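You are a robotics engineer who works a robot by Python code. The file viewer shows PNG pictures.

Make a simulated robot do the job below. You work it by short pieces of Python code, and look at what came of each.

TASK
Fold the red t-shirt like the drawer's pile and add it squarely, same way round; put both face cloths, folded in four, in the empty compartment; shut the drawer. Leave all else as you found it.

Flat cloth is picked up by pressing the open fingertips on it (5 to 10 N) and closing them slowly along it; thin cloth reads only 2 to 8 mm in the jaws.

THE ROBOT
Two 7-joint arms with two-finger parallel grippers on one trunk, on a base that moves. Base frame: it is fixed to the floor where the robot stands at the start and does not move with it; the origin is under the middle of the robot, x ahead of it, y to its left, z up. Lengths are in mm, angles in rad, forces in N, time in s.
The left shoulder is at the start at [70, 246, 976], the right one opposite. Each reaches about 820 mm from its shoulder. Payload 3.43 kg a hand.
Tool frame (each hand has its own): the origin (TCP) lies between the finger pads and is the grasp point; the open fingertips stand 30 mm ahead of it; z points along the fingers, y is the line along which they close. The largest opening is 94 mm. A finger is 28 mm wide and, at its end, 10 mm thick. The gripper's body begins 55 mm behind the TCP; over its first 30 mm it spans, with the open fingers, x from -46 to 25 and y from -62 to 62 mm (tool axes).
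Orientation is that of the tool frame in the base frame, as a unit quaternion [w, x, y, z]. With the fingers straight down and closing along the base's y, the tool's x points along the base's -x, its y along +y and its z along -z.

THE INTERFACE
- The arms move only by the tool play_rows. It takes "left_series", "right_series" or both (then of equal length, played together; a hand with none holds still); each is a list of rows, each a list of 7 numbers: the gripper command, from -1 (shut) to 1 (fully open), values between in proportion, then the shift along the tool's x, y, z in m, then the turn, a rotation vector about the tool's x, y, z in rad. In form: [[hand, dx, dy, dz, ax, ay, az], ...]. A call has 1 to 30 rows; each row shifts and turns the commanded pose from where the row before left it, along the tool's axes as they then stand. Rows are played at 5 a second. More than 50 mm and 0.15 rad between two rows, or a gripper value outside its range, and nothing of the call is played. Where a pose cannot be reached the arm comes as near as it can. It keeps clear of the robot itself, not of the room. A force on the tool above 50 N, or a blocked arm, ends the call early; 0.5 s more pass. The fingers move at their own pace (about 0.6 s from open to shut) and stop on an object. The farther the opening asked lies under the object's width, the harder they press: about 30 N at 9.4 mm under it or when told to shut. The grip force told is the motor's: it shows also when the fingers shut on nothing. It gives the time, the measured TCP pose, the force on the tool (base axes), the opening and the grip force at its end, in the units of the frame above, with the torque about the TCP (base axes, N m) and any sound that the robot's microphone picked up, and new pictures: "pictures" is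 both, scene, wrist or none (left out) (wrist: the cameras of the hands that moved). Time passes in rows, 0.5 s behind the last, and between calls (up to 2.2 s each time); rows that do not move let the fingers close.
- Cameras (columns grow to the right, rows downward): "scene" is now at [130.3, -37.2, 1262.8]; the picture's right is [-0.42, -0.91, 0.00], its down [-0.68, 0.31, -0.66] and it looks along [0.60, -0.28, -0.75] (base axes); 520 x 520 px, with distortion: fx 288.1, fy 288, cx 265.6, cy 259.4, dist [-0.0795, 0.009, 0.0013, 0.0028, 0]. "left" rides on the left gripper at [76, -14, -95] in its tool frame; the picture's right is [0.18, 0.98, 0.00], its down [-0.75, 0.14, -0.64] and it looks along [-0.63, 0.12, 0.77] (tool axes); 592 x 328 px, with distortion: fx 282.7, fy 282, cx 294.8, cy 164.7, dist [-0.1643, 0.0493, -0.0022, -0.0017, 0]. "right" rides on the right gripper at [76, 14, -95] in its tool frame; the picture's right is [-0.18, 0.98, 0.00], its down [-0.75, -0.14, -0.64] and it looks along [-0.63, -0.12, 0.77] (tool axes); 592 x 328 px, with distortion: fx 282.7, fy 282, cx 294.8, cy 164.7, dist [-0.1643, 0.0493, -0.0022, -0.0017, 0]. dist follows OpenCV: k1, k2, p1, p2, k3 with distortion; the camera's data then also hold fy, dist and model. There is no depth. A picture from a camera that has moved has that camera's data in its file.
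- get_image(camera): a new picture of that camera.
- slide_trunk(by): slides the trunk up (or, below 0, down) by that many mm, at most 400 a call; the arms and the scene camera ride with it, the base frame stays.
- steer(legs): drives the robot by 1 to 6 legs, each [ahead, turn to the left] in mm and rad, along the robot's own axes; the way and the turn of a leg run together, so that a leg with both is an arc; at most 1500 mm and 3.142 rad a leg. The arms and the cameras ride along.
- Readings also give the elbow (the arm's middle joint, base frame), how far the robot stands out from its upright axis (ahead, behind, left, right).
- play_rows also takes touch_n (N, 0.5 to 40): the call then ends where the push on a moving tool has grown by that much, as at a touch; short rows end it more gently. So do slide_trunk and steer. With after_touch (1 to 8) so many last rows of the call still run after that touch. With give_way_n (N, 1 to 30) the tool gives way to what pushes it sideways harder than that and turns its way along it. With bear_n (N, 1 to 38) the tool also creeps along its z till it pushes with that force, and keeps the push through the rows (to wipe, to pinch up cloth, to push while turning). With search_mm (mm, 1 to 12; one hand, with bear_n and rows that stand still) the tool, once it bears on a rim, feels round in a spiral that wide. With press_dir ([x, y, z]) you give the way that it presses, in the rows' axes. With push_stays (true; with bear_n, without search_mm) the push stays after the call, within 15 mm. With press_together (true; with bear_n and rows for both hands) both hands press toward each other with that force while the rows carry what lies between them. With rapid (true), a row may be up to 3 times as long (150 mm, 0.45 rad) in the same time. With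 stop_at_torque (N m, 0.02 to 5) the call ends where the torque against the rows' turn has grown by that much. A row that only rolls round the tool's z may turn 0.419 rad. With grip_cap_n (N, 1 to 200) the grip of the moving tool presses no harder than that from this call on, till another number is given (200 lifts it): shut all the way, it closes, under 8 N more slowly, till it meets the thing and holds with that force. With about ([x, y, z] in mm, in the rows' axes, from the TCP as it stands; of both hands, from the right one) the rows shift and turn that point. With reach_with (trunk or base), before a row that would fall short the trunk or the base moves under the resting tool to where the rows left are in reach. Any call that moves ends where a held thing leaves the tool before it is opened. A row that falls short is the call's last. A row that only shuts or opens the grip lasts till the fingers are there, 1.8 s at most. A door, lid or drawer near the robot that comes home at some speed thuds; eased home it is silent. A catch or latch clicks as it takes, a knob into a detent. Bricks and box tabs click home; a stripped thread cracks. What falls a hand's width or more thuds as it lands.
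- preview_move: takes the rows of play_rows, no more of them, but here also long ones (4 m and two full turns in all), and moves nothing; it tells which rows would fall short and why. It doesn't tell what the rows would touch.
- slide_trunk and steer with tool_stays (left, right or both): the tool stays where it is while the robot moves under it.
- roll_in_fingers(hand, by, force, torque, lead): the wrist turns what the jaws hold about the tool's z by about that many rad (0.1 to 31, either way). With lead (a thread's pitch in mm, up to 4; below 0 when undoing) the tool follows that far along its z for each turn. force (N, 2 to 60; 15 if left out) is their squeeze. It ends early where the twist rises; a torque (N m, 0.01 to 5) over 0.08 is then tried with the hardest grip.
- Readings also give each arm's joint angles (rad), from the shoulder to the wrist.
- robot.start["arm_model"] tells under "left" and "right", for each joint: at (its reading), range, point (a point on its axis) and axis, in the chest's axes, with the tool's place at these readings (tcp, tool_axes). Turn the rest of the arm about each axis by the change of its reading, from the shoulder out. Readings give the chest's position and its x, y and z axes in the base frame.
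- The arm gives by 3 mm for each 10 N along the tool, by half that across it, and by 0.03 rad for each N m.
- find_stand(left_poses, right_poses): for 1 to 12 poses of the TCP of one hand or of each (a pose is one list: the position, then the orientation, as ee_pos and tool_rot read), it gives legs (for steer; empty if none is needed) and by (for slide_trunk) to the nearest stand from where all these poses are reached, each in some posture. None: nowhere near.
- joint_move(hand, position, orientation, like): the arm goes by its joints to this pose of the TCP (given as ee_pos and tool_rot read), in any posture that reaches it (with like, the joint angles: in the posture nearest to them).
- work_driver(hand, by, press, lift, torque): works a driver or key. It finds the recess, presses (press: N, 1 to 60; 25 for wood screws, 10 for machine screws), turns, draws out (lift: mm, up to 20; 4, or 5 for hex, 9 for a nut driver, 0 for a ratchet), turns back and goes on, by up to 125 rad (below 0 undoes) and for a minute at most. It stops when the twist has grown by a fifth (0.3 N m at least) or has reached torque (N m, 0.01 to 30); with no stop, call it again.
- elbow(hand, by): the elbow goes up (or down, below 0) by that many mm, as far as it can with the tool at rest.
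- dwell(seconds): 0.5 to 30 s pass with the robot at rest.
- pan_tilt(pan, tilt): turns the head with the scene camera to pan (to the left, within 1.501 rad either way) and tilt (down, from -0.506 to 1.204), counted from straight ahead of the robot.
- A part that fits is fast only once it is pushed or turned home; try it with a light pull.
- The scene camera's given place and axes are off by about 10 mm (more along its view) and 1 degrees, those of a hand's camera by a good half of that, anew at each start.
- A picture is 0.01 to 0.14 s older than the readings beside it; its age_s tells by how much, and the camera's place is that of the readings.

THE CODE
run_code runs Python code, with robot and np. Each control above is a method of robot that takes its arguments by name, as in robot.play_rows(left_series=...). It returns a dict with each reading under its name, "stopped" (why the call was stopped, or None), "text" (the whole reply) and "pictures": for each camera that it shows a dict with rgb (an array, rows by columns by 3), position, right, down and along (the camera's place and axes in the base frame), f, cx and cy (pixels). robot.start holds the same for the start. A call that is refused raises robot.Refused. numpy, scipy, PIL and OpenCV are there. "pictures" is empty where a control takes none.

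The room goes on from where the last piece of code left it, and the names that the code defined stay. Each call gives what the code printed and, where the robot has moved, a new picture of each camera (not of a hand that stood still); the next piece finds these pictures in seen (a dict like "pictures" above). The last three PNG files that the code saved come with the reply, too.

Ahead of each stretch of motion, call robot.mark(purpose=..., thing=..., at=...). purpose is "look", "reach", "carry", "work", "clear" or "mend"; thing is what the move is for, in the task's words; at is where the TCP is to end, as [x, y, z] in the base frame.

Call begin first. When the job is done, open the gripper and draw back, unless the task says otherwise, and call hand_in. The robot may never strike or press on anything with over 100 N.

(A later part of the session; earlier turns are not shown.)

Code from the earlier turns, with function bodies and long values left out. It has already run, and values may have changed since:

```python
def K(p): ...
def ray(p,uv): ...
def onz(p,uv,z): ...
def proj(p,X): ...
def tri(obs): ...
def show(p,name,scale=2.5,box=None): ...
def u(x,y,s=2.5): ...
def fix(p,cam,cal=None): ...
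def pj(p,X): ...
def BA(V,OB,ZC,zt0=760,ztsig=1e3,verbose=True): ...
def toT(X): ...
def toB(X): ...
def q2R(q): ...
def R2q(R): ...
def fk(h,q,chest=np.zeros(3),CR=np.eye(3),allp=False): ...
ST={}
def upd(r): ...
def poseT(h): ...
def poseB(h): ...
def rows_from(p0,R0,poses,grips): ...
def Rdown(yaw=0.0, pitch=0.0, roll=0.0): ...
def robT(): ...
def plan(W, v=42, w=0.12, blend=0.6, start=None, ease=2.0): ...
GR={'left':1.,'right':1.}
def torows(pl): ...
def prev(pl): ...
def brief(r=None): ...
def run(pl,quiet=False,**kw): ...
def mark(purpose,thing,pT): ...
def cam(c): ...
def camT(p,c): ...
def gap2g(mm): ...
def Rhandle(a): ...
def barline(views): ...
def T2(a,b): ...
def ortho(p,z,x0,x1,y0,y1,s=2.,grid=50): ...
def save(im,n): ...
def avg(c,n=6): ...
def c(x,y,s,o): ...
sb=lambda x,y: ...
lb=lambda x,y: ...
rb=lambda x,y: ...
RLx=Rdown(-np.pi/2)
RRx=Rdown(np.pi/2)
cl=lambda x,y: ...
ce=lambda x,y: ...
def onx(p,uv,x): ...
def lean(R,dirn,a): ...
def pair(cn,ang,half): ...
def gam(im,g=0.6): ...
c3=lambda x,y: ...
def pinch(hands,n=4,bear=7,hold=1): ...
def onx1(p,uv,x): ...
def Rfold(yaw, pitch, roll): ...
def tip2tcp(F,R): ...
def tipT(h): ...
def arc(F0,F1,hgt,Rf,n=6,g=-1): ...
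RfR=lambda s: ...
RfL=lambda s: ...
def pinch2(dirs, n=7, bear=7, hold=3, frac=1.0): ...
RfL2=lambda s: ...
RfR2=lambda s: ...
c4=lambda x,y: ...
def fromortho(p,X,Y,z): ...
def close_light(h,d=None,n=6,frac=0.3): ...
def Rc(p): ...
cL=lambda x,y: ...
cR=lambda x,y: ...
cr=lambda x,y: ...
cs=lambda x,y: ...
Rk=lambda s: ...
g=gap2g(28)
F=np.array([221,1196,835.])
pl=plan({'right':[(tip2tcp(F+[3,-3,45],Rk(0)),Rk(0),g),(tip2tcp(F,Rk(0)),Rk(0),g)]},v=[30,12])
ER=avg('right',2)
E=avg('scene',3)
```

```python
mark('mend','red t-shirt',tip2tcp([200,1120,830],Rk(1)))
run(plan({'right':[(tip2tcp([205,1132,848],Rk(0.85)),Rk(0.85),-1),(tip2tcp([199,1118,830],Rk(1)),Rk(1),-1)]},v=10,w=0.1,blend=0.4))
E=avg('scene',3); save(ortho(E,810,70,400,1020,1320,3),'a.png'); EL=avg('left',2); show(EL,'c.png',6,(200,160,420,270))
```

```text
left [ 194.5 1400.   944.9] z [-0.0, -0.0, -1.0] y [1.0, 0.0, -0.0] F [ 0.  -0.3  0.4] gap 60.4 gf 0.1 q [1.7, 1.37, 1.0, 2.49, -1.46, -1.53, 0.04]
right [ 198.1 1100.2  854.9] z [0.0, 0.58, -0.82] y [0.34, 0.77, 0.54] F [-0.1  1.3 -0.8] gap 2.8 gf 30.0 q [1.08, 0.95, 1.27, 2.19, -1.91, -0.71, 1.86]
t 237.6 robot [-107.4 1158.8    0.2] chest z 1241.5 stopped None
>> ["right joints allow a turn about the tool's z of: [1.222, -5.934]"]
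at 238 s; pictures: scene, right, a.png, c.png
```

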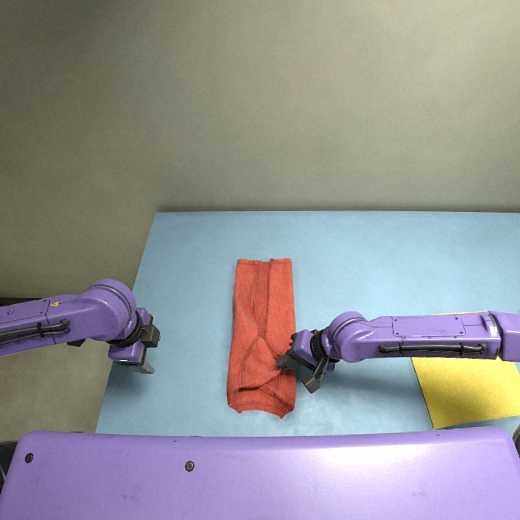

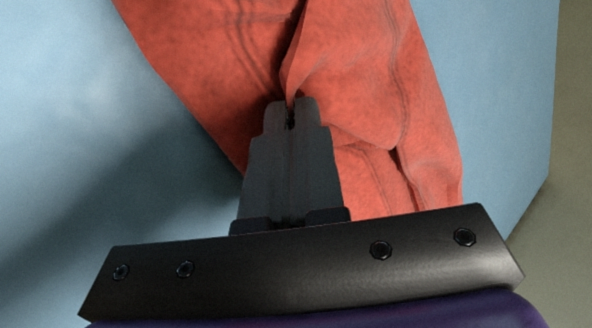

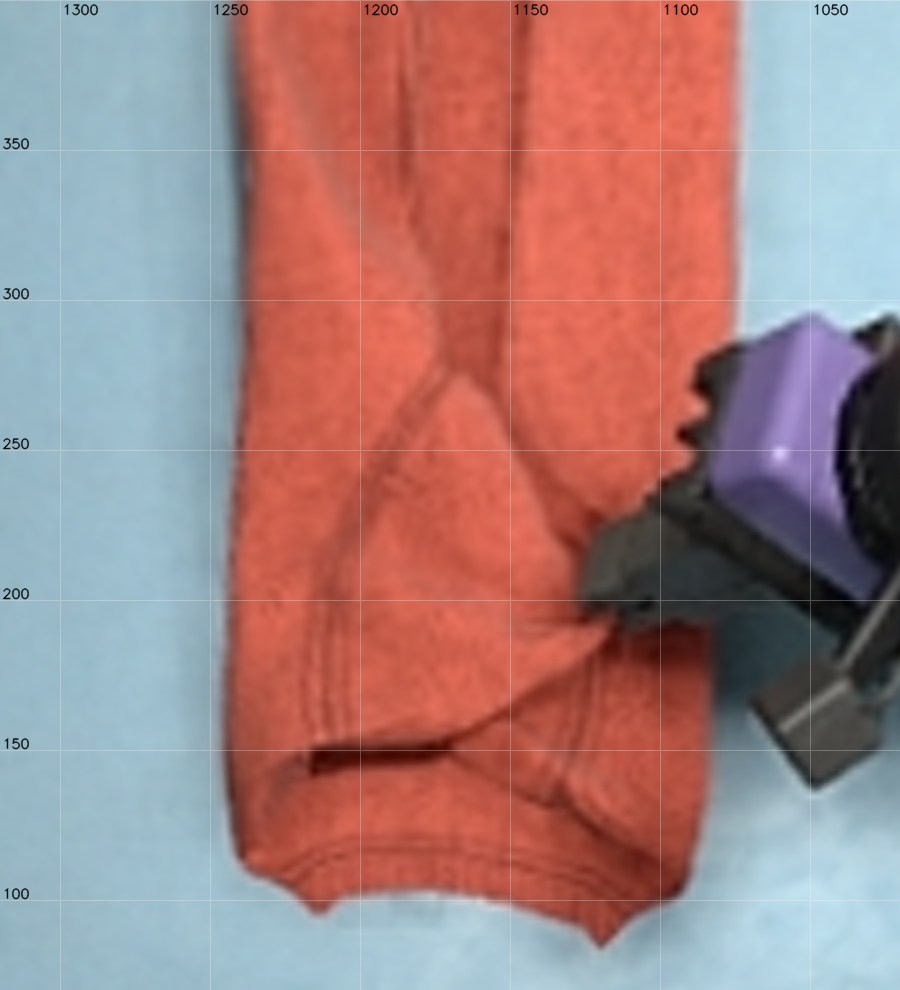

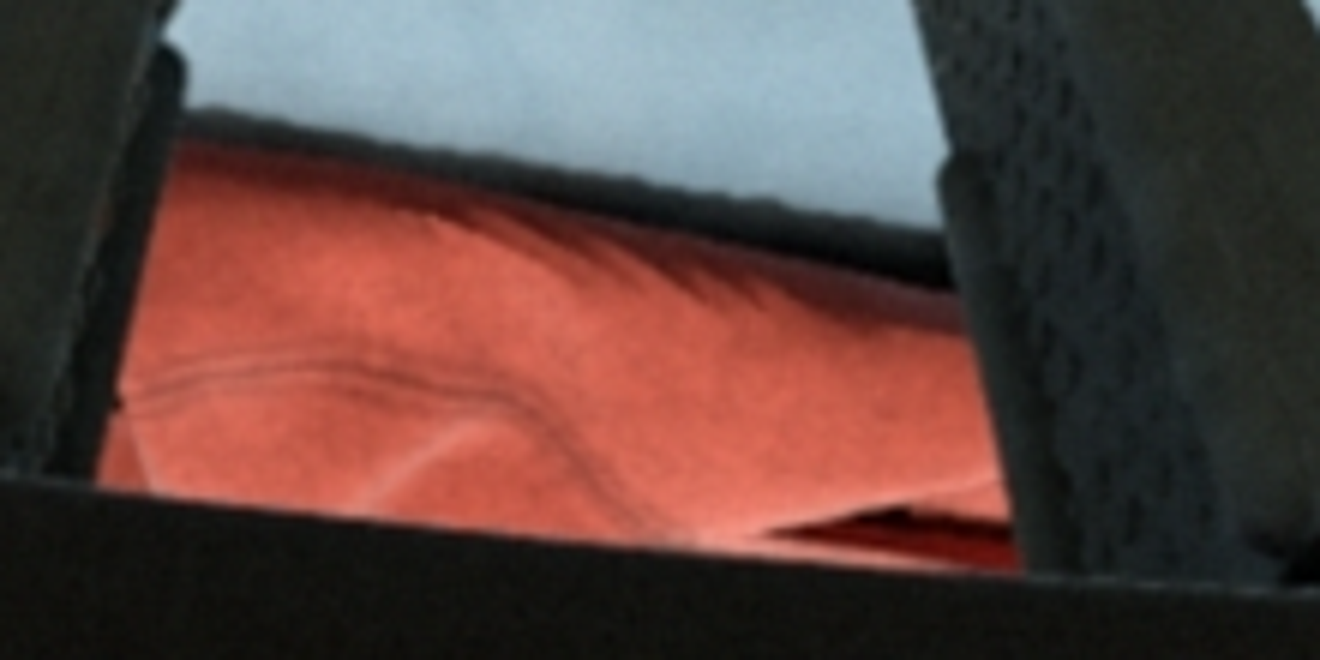

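```python
mark('mend','red t-shirt',tip2tcp([206,1141,828],Rk(1)))
run(plan({'right':[(tip2tcp([206,1141,828],Rk(1)),Rk(1),-1)]},v=8,w=0.1))
E=avg('scene',3); save(ortho(E,810,70,560,1020,1320,2.4),'a.png')
```

```text
left [ 194.7 1400.1  944.8] z [-0.0, -0.0, -1.0] y [1.0, 0.0, -0.0] F [-0.   0.1  0. ] gap 60.4 gf 0.0 q [1.7, 1.37, 1.0, 2.49, -1.46, -1.53, 0.04]
right [ 205.8 1123.2  852.1] z [0.0, 0.57, -0.82] y [0.34, 0.77, 0.54] F [-1.1  0.4 -1. ] gap 2.8 gf 30.5 q [1.06, 0.87, 1.31, 2.14, -1.92, -0.74, 1.91]
t 239.1 robot [-107.5 1158.7    0.2] chest z 1241.8 stopped None
>> ["right joints allow a turn about the tool's z of: [1.222, -6.109]"]
at 239 s; pictures: scene, right, a.png
```

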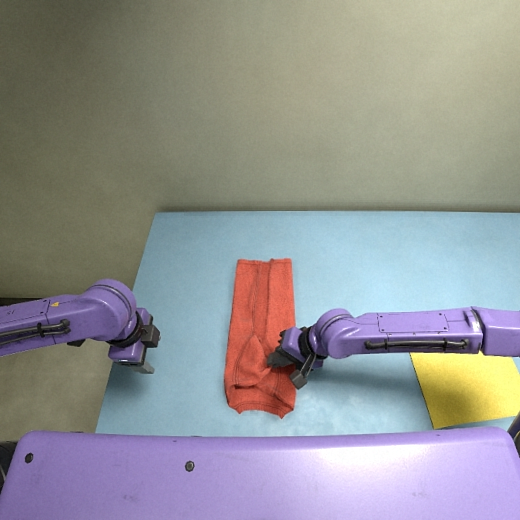

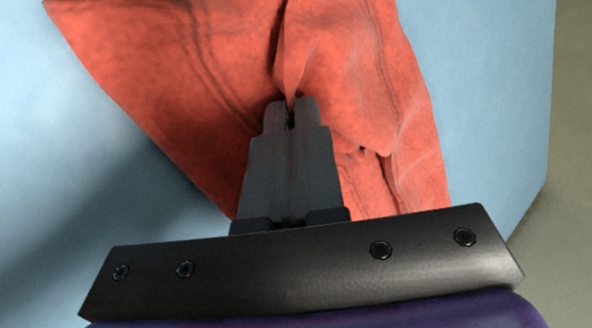

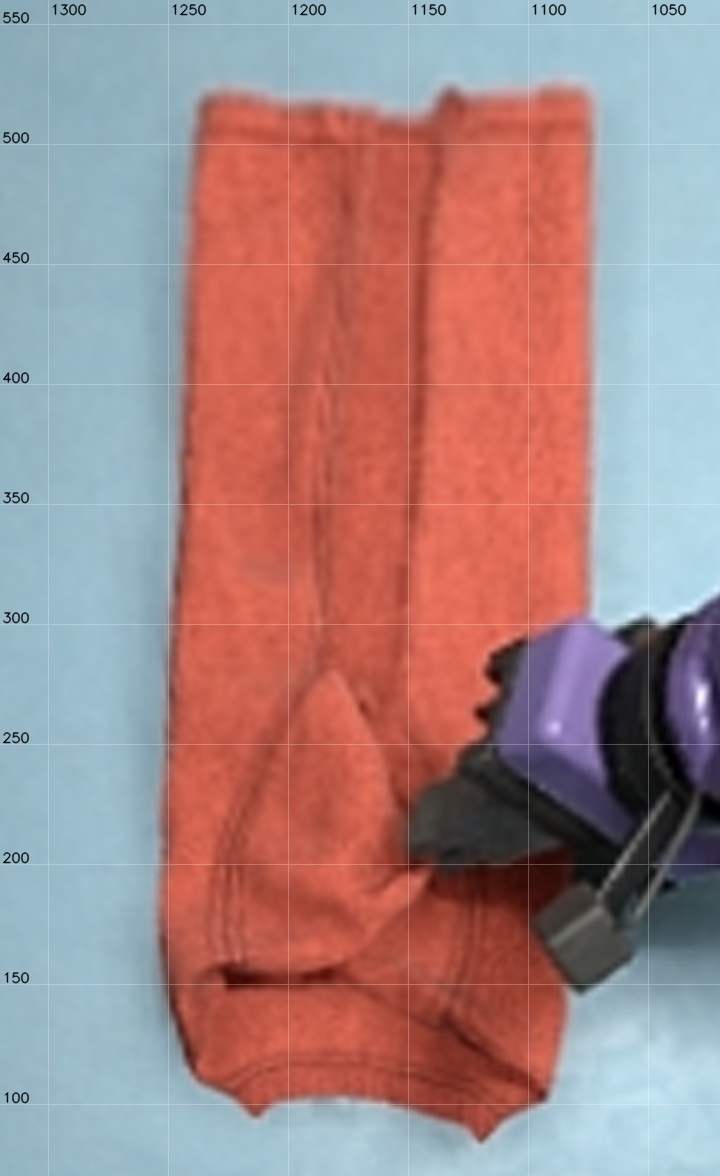

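```python
mark('clear','red t-shirt',[170,1030,940])
upd(robot.play_rows(right_series=[[gap2g(24),0,0,0,0,0,0]])); GR['right']=gap2g(24)
pR,RR_=poseT('right')
pl=plan({'right':[(pR+[0,-28,42],RR_,None),([175,1010,940],RRx,gap2g(70))],'left':[([190,1380,945],RLx,None),([175,1325,940],RLx,gap2g(70))]},v=[16,30],w=0.13)
if prev(pl): run(pl)
E=avg('scene',4); EL=avg('left',2); ER=avg('right',2)
save(ortho(E,808,60,560,1020,1320,2.4),'a.png'); show(ER,'b.png',4,(150,0,500,250)); show(EL,'c.png',4,(100,0,450,250))
```

```text
21 rows: every row is in reach
left [ 174.8 1324.9  939.7] z [0.0, 0.01, -1.0] y [1.0, -0.0, 0.0] F [0.6 0.4 0.6] gap 69.4 gf 0.0 q [1.64, 1.03, 1.05, 2.51, -1.49, -1.52, 0.39]
right [ 175.7 1010.7  941.1] z [-0.01, -0.0, -1.0] y [-1.0, -0.01, 0.01] F [0.4 0.2 0.4] gap 69.8 gf 0.0 q [1.5, 0.97, 1.2, 2.48, -1.46, -1.61, 0.47]
t 244.5 robot [-107.4 1158.8    0.2] chest z 1240.7 stopped None
>> ["left joints allow a turn about the tool's z of: [3.316, -2.618]", "right joints allow a turn about the tool's z of: [2.443, -3.491]"]
at 245 s; pictures: scene, right, left, a.png, b.png, c.png
```

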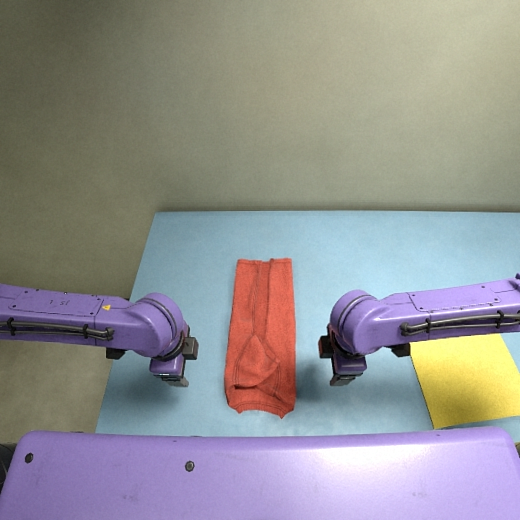

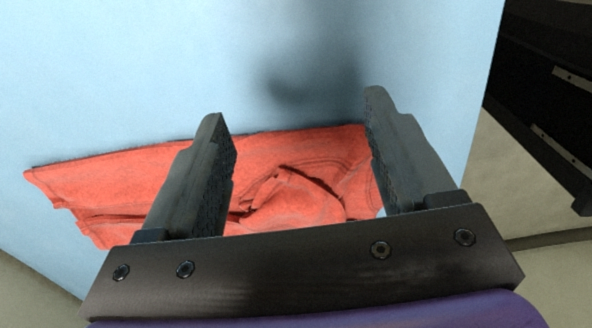

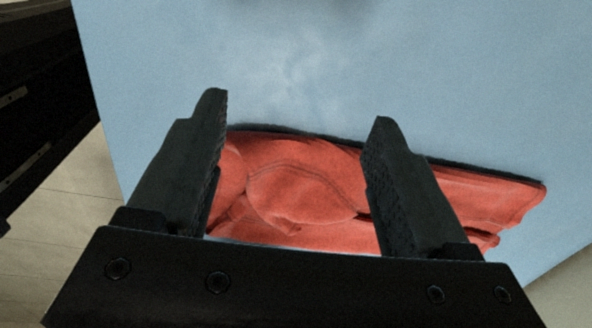

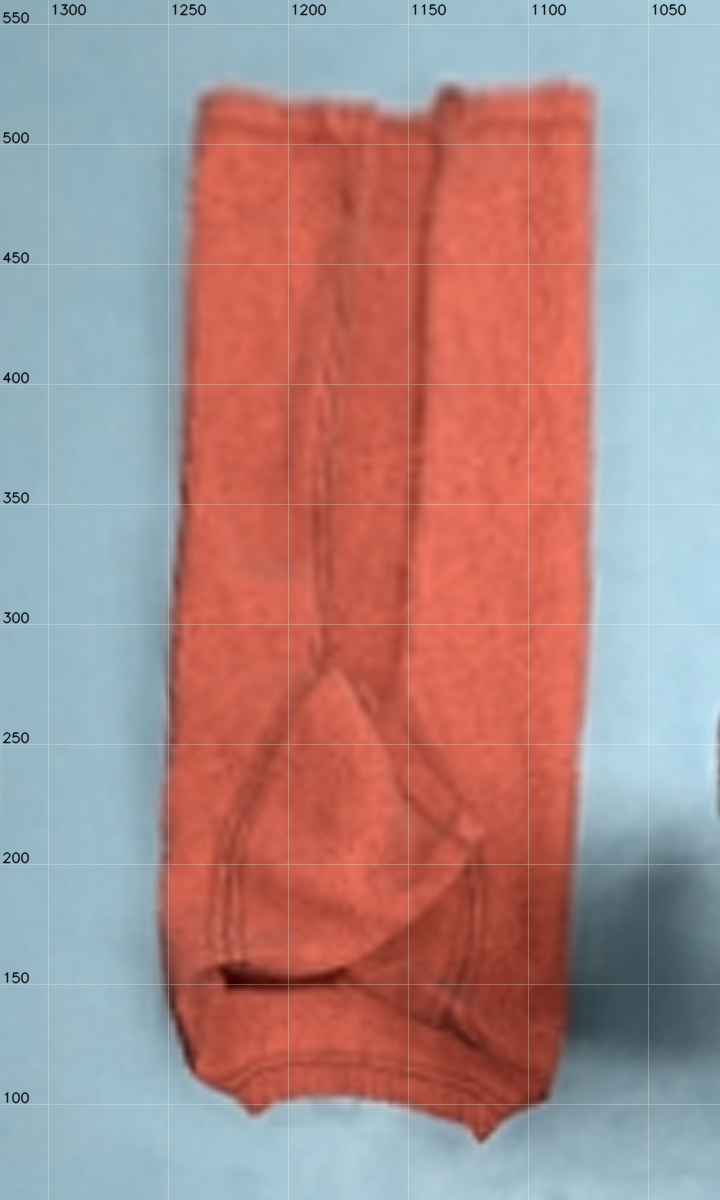

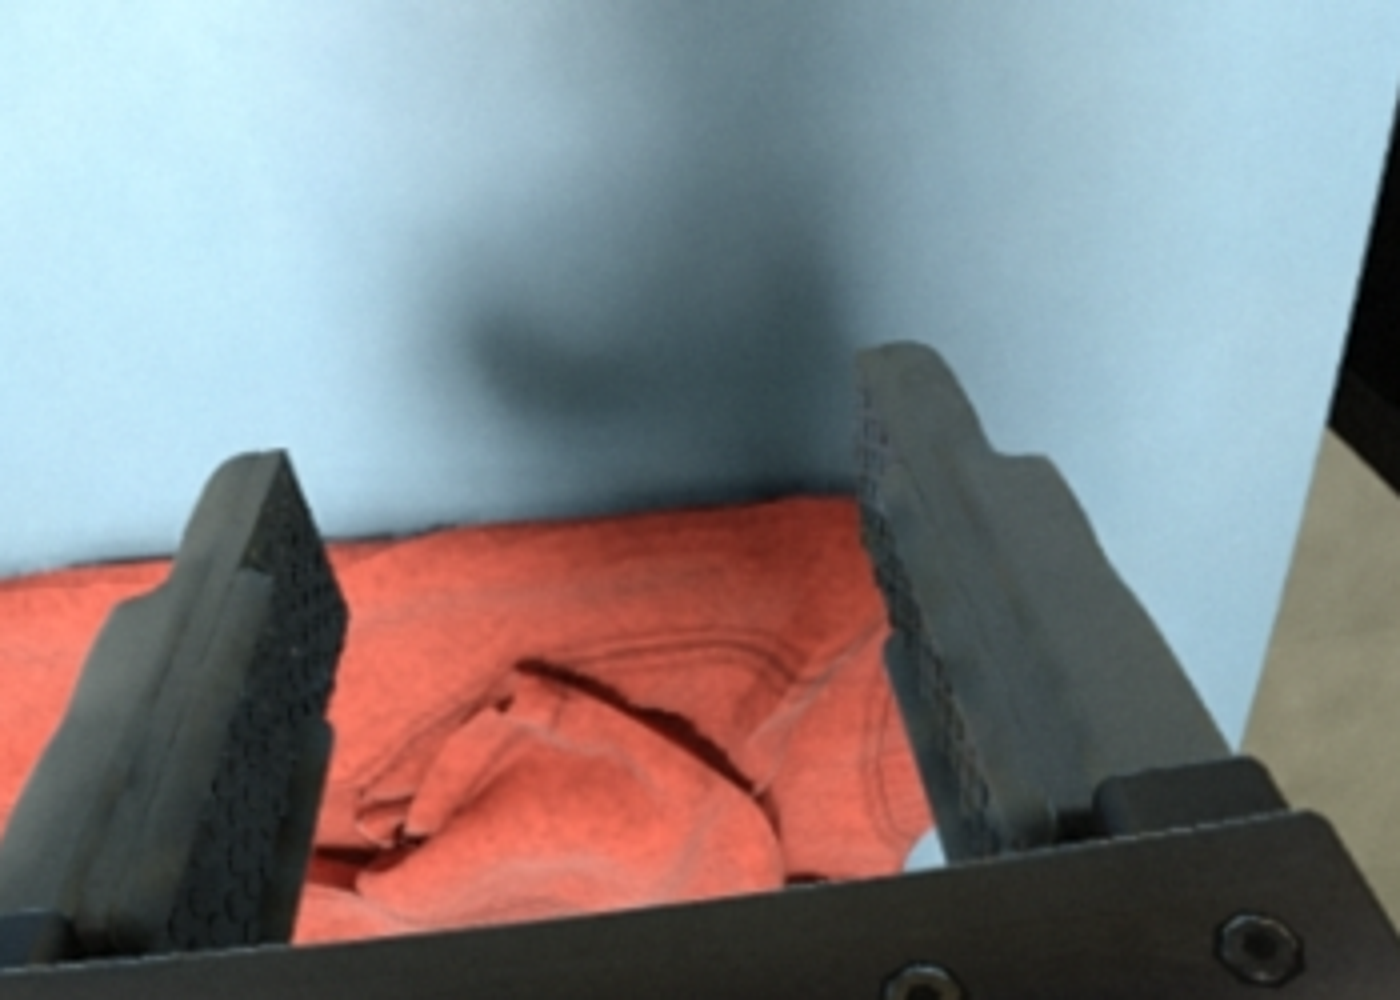

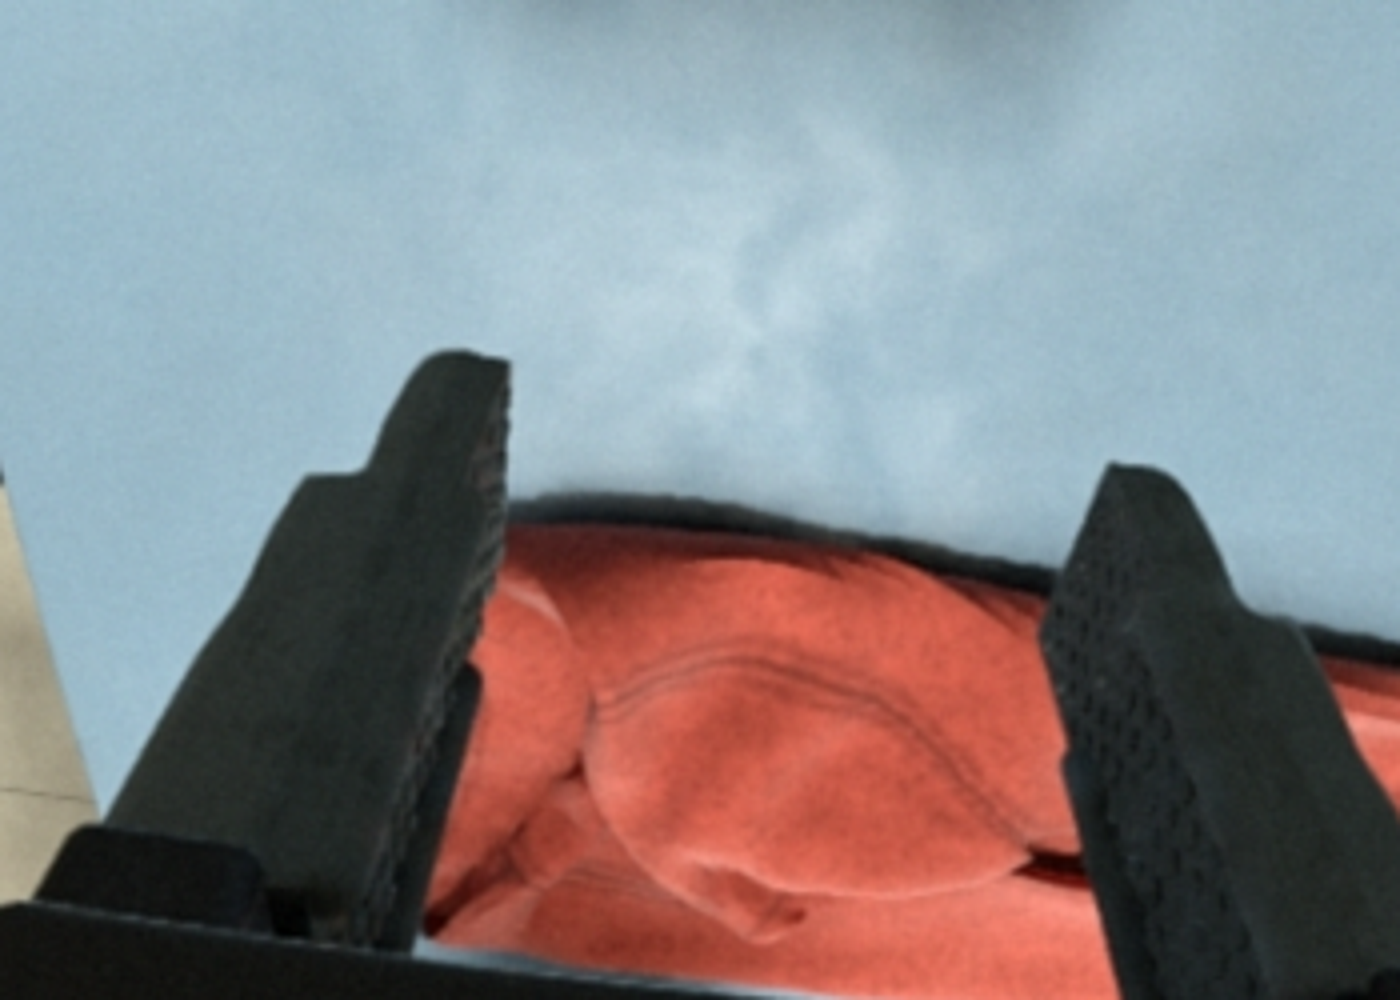

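```python
RhL=lambda pitch,roll=10:Rfold(-90,pitch,-roll); RhR=lambda pitch,roll=10:Rfold(90,pitch,roll)
g=gap2g(70); FL=np.array([132,1231,816.]); FR=np.array([123,1104,814.])
app={'left':[(tip2tcp(FL+[0,8,55],RhL(6)),RhL(6),g),(tip2tcp(FL,RhL(6)),RhL(6),g)],'right':[(tip2tcp(FR+[0,-8,55],RhR(6)),RhR(6),g),(tip2tcp(FR,RhR(6)),RhR(6),g)]}
up={'left':[(tip2tcp([165,1231,808],RhL(6)),RhL(6),-1),(tip2tcp([200,1229,880],RhL(0)),RhL(0),-1),(tip2tcp([265,1227,930],RhL(-8)),RhL(-8),-1)],'right':[(tip2tcp([155,1104,808],RhR(6)),RhR(6),-1),(tip2tcp([190,1102,880],RhR(0)),RhR(0),-1),(tip2tcp([257,1100,930],RhR(-8)),RhR(-8),-1)]}
if prev(plan({h:app[h]+up[h] for h in app},v=40)):
    mark('reach','red t-shirt',app['left'][-1][0])
    run(plan(app,v=[30,14]),quiet=True)
    r=upd(robot.play_rows(left_series=[[g,0,0,0,0,0,0]]*6,right_series=[[g,0,0,0,0,0,0]]*6,bear_n=7)); brief(r); print(tipT('left'),tipT('right'))
```

```text
12 rows: left hand would fall short: row 2, 3 (row 2: joint 4 at its end (1 is at the shoulder); short by 24.0 mm and 0.052 rad; another posture of the arm reaches the last pose; with reach_with the robot looks for a place from which the rows are in reach)
at 245 s; pictures: scene
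```

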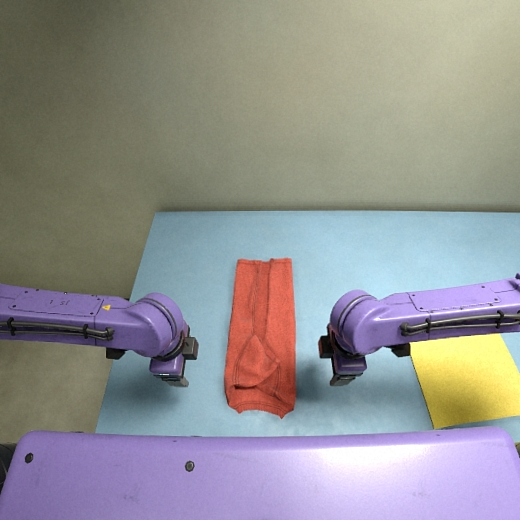

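```python
RhL=lambda pitch,roll=6:Rfold(-90,pitch,-roll); RhR=lambda pitch,roll=6:Rfold(90,pitch,roll)
app={'left':[(tip2tcp(FL+[22,8,55],RhL(0,3)),RhL(0,3),g),(tip2tcp(FL+[3,0,30],RhL(4)),RhL(4),g),(tip2tcp(FL,RhL(6)),RhL(6),g)],'right':[(tip2tcp(FR+[22,-8,55],RhR(0,3)),RhR(0,3),g),(tip2tcp(FR+[3,0,30],RhR(4)),RhR(4),g),(tip2tcp(FR,RhR(6)),RhR(6),g)]}
up={'left':[(tip2tcp([165,1231,808],RhL(6)),RhL(6),-1),(tip2tcp([200,1229,880],RhL(0)),RhL(0),-1),(tip2tcp([265,1227,930],RhL(-8)),RhL(-8),-1)],'right':[(tip2tcp([155,1104,808],RhR(6)),RhR(6),-1),(tip2tcp([190,1102,880],RhR(0)),RhR(0),-1),(tip2tcp([257,1100,930],RhR(-8)),RhR(-8),-1)]}
if prev(plan({h:app[h]+up[h] for h in app},v=25)):
    mark('reach','red t-shirt',app['left'][-1][0])
    run(plan(app,v=[30,18,12]),quiet=True)
    r=upd(robot.play_rows(left_series=[[g,0,0,0,0,0,0]]*6,right_series=[[g,0,0,0,0,0,0]]*6,bear_n=7)); brief(r); print(tipT('left'),tipT('right'))
```

```text
17 rows: every row is in reach
left [ 130.  1232.2  835.7] z [0.1, -0.11, -0.99] y [0.99, 0.01, 0.1] F [0.3 0.8 4.9] gap 69.2 gf 0.0 q [1.28, 0.62, 0.97, 2.33, -2.07, -1.38, 0.79]
right [ 121.8 1101.3  835.4] z [0.1, 0.1, -0.99] y [-1.0, 0.01, -0.1] F [ 0.8 -2.7  8.2] gap 69.5 gf 0.1 q [1.17, 0.57, 1.06, 2.3, -2.03, -1.49, 0.84]
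t 248.7 robot [-107.4 1158.8    0.2] chest z 1241.6 stopped None
>> ['left_mean force: [0.2, 0.22, 1.32]', 'right_mean force: [-0.76, -1.08, 3.62]', "left joints allow a turn about the tool's z of: [4.363, -2.443]", "right joints allow a turn about the tool's z of: [3.491, -4.712]"]
[ 133.  1228.9  806. ] [ 124.8 1104.3  805.7]
at 249 s; pictures: scene, right, left
```

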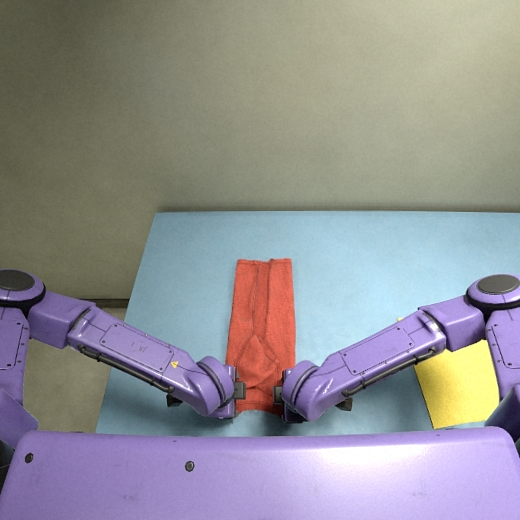

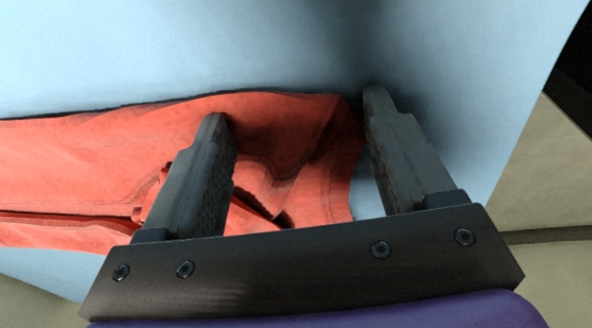

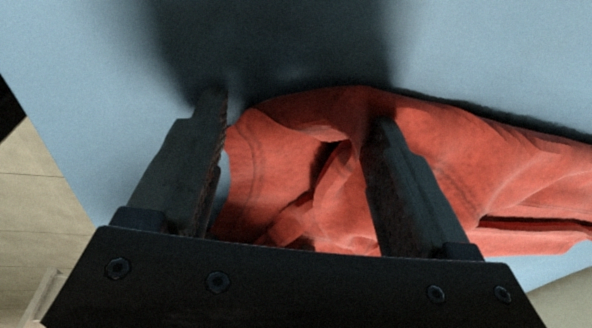

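```python
pinch2({'left':[1,0,0],'right':[1,0,0]},hold=2,n=8,frac=0.8)
tl,tr=tipT('left'),tipT('right')
W={'left':[(tip2tcp(tl+d,RhL(p)),RhL(p),-1) for d,p in [([12,0,45],3),([45,-1,92],-2),([100,-3,122],-8)]],'right':[(tip2tcp(tr+d,RhR(p)),RhR(p),-1) for d,p in [([12,0,45],3),([45,-1,92],-2),([100,-3,122],-8)]]}
pl=plan(W,v=18,blend=0.5)
mark('work','red t-shirt',W['left'][-1][0])
if min(ST['left_finger_gap'],ST['right_finger_gap'])>2 and prev(pl): run(pl)
E=avg('scene',2); show(E,'a.png',5,(160,230,360,430))
```

```text
left [ 154.6 1232.1  834.6] z [0.11, -0.11, -0.99] y [0.99, 0.01, 0.11] F [-2.  -0.9  6.2] gap 6.8 gf 19.7 q [1.31, 0.62, 0.99, 2.28, -2.03, -1.33, 0.72]
right [ 147.  1101.9  834.6] z [0.11, 0.11, -0.99] y [-0.99, 0.01, -0.11] F [-1.9  1.3  6. ] gap 6.9 gf 22.5 q [1.21, 0.58, 1.07, 2.26, -2.01, -1.42, 0.75]
t 251.5 robot [-107.5 1158.7    0.2] chest z 1241.5 stopped None
>> ['left_mean force: [-1.88, 0.89, 6.47]', 'right_mean force: [-0.57, 1.84, 6.2]', "left joints allow a turn about the tool's z of: [4.712, -2.443]", "right joints allow a turn about the tool's z of: [2.443, -4.538]"]
tips {'left': array([ 157.8, 1228.8,  805. ]), 'right': array([ 150.2, 1105.2,  805. ])}
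12 rows: every row is in reach
left [ 263.8 1229.7  953.9] z [-0.14, -0.11, -0.98] y [0.99, -0.01, -0.14] F [-0.4 -0.3 -0.1] gap 6.4 gf 18.7 q [1.61, 0.66, 1.23, 2.05, -1.11, -1.42, 0.17]
right [ 254.4 1099.9  954.2] z [-0.14, 0.1, -0.99] y [-0.99, -0.01, 0.14] F [-0.5  1.1  0. ] gap 6.7 gf 21.8 q [1.49, 0.64, 1.35, 2.06, -1.15, -1.53, 0.28]
t 254.3 robot [-107.5 1158.7    0.2] chest z 1241.1 stopped None
>> ["left joints allow a turn about the tool's z of: [3.316, -4.189]", "right joints allow a turn about the tool's z of: [4.014, -3.491]"]
at 255 s; pictures: scene, right, left, a.png
```

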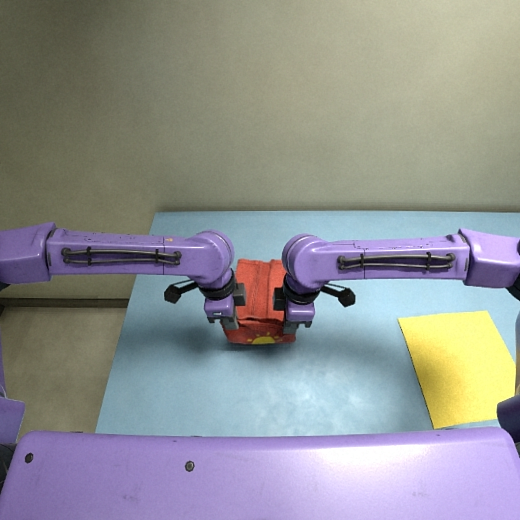

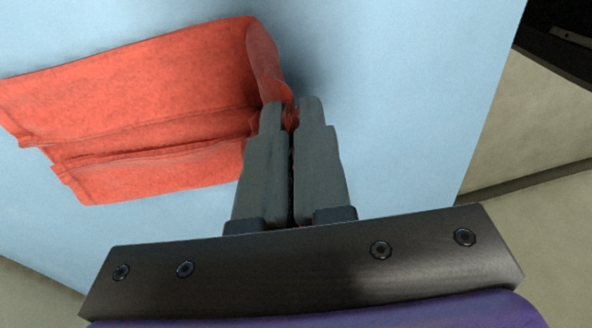

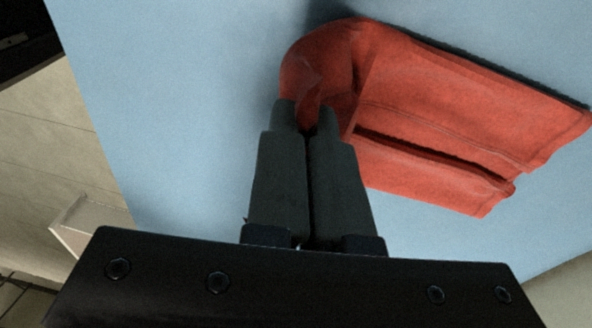

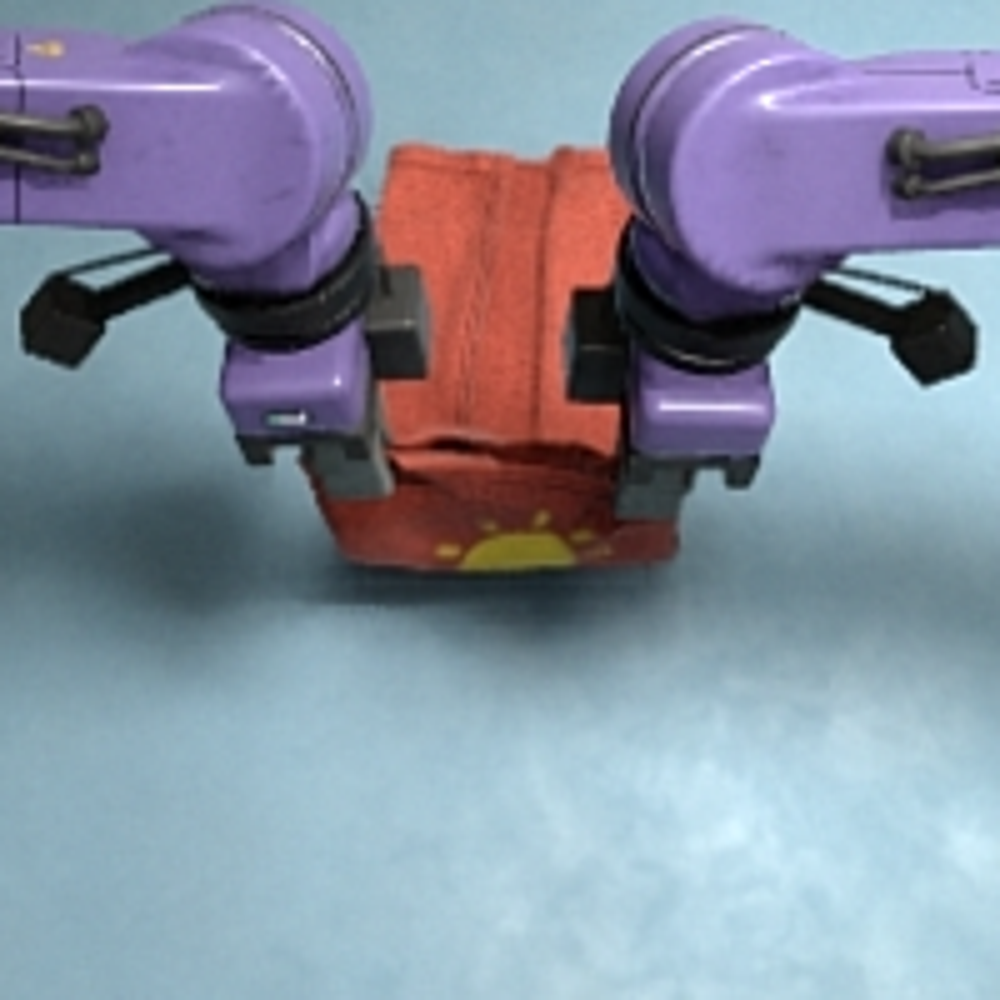

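```python
mark('work','red t-shirt',[480,1220,850])
r=upd(robot.steer(legs=[[95,0]])); brief(r); print(tipT('left'),tipT('right'))
W={'left':[(tip2tcp(F,RhL(p)),RhL(p),-1) for F,p in [([415,1221,900],-18),([452,1219,865],-26),([468,1218,838],-30)]],'right':[(tip2tcp(F,RhR(p)),RhR(p),-1) for F,p in [([412,1098,900],-18),([451,1096,865],-26),([468,1095,838],-30)]]}
pl=plan(W,v=16,blend=0.5)
if prev(pl): run(pl)
E=avg('scene',3); save(ortho(E,815,250,600,1020,1320,3),'a.png')
```

```text
left [ 361.2 1230.2  952.6] z [-0.15, -0.11, -0.98] y [0.99, -0.01, -0.15] F [-0.7 -1.1  0.4] gap 6.4 gf 18.9 q [1.61, 0.66, 1.23, 2.05, -1.11, -1.42, 0.17]
right [ 352.4 1100.4  953.1] z [-0.14, 0.1, -0.99] y [-0.99, -0.01, 0.14] F [0.1 1.  0.3] gap 6.7 gf 21.6 q [1.49, 0.64, 1.35, 2.06, -1.15, -1.53, 0.28]
t 256.2 robot [ -11.8 1160.     0.2] chest z 1241.0 stopped None
[ 356.9 1226.9  923.1] [ 348.2 1103.3  923.5]
13 rows: every row is in reach
left [ 481.2 1221.1  865.1] z [-0.5, -0.09, -0.86] y [0.87, -0.05, -0.5] F [-0.4 -1.   0.3] gap 6.3 gf 18.5 q [1.33, 0.18, 1.27, 0.92, -0.56, -1.81, -0.38]
right [ 480.4 1093.1  865.2] z [-0.49, 0.09, -0.86] y [-0.87, -0.06, 0.49] F [-1.   2.2  0.1] gap 6.6 gf 21.3 q [1.28, 0.22, 1.39, 0.95, -0.66, -1.86, -0.32]
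t 260.0 robot [ -11.8 1160.     0.2] chest z 1240.6 stopped None
>> ["left joints allow a turn about the tool's z of: [2.967, -3.84]", "right joints allow a turn about the tool's z of: [3.84, -2.967]"]
at 262 s; pictures: scene, right, left, a.png
```

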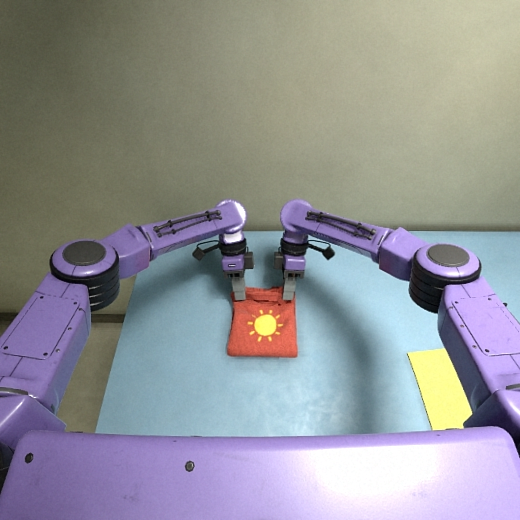

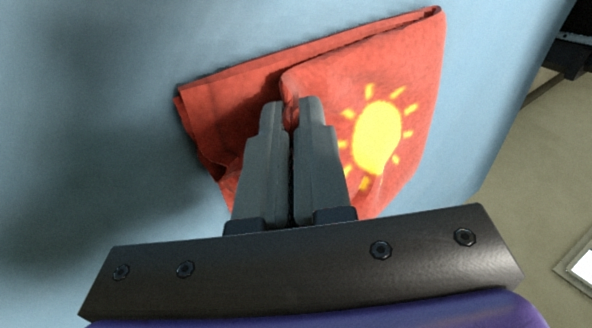

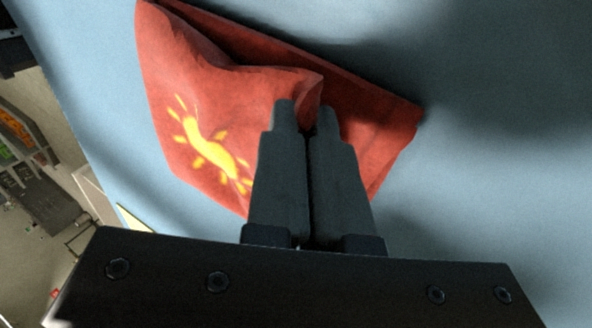

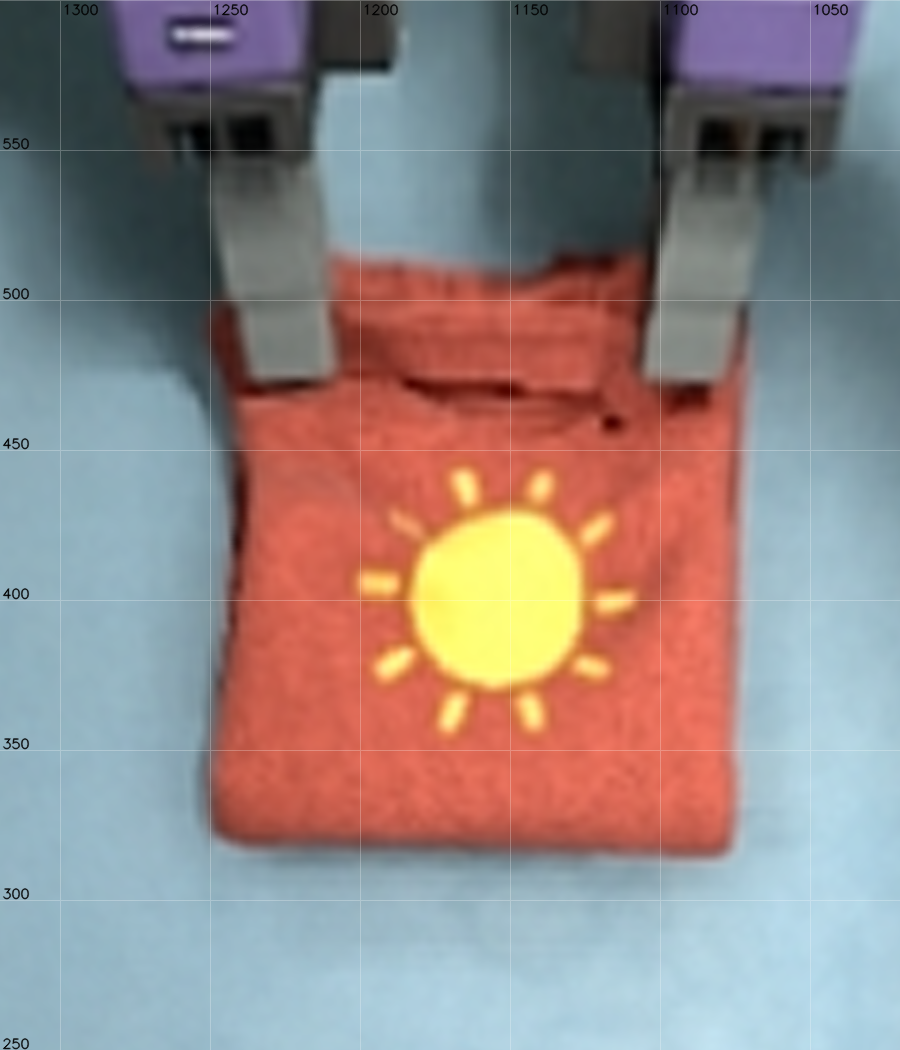

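```python
mark('clear','red t-shirt',[520,1310,940])
upd(robot.play_rows(left_series=[[gap2g(34),0,0,0,0,0,0]],right_series=[[gap2g(34),0,0,0,0,0,0]])); GR.update(left=gap2g(34),right=gap2g(34))
pL,RL_=poseT('left'); pR,RR_=poseT('right')
pl=plan({'left':[(pL+[38,2,28],RhL(-18),None),([500,1315,945],RLx,gap2g(76))],'right':[(pR+[38,-2,28],RhR(-18),None),([500,1000,945],RRx,gap2g(76))]},v=[12,28],w=0.12)
if prev(pl): run(pl)
E=avg('scene',4); EL=avg('left',2); ER=avg('right',2)
save(ortho(E,822,270,590,1020,1300,3),'a.png'); show(ER,'b.png',4,(150,0,500,250)); show(EL,'c.png',4,(100,0,450,250))
```

```text
10 rows: every row is in reach
left [ 499.3 1313.7  945.7] z [-0.0, 0.0, -1.0] y [1.0, 0.0, -0.0] F [0.  0.  0.3] gap 76.3 gf 0.1 q [1.62, 0.66, 1.21, 1.66, -1.13, -1.48, -0.16]
right [ 499.  1000.   945.2] z [0.01, 0.0, -1.0] y [-1.0, 0.0, -0.01] F [ 0.4 -0.1  0.4] gap 76.8 gf 0.1 q [1.52, 0.71, 1.34, 1.68, -1.19, -1.56, -0.11]
t 266.1 robot [ -11.8 1160.     0.2] chest z 1241.0 stopped None
>> ["left joints allow a turn about the tool's z of: [2.967, -4.363]", "right joints allow a turn about the tool's z of: [4.363, -2.967]"]
at 266 s; pictures: scene, right, left, a.png, b.png, c.png
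```

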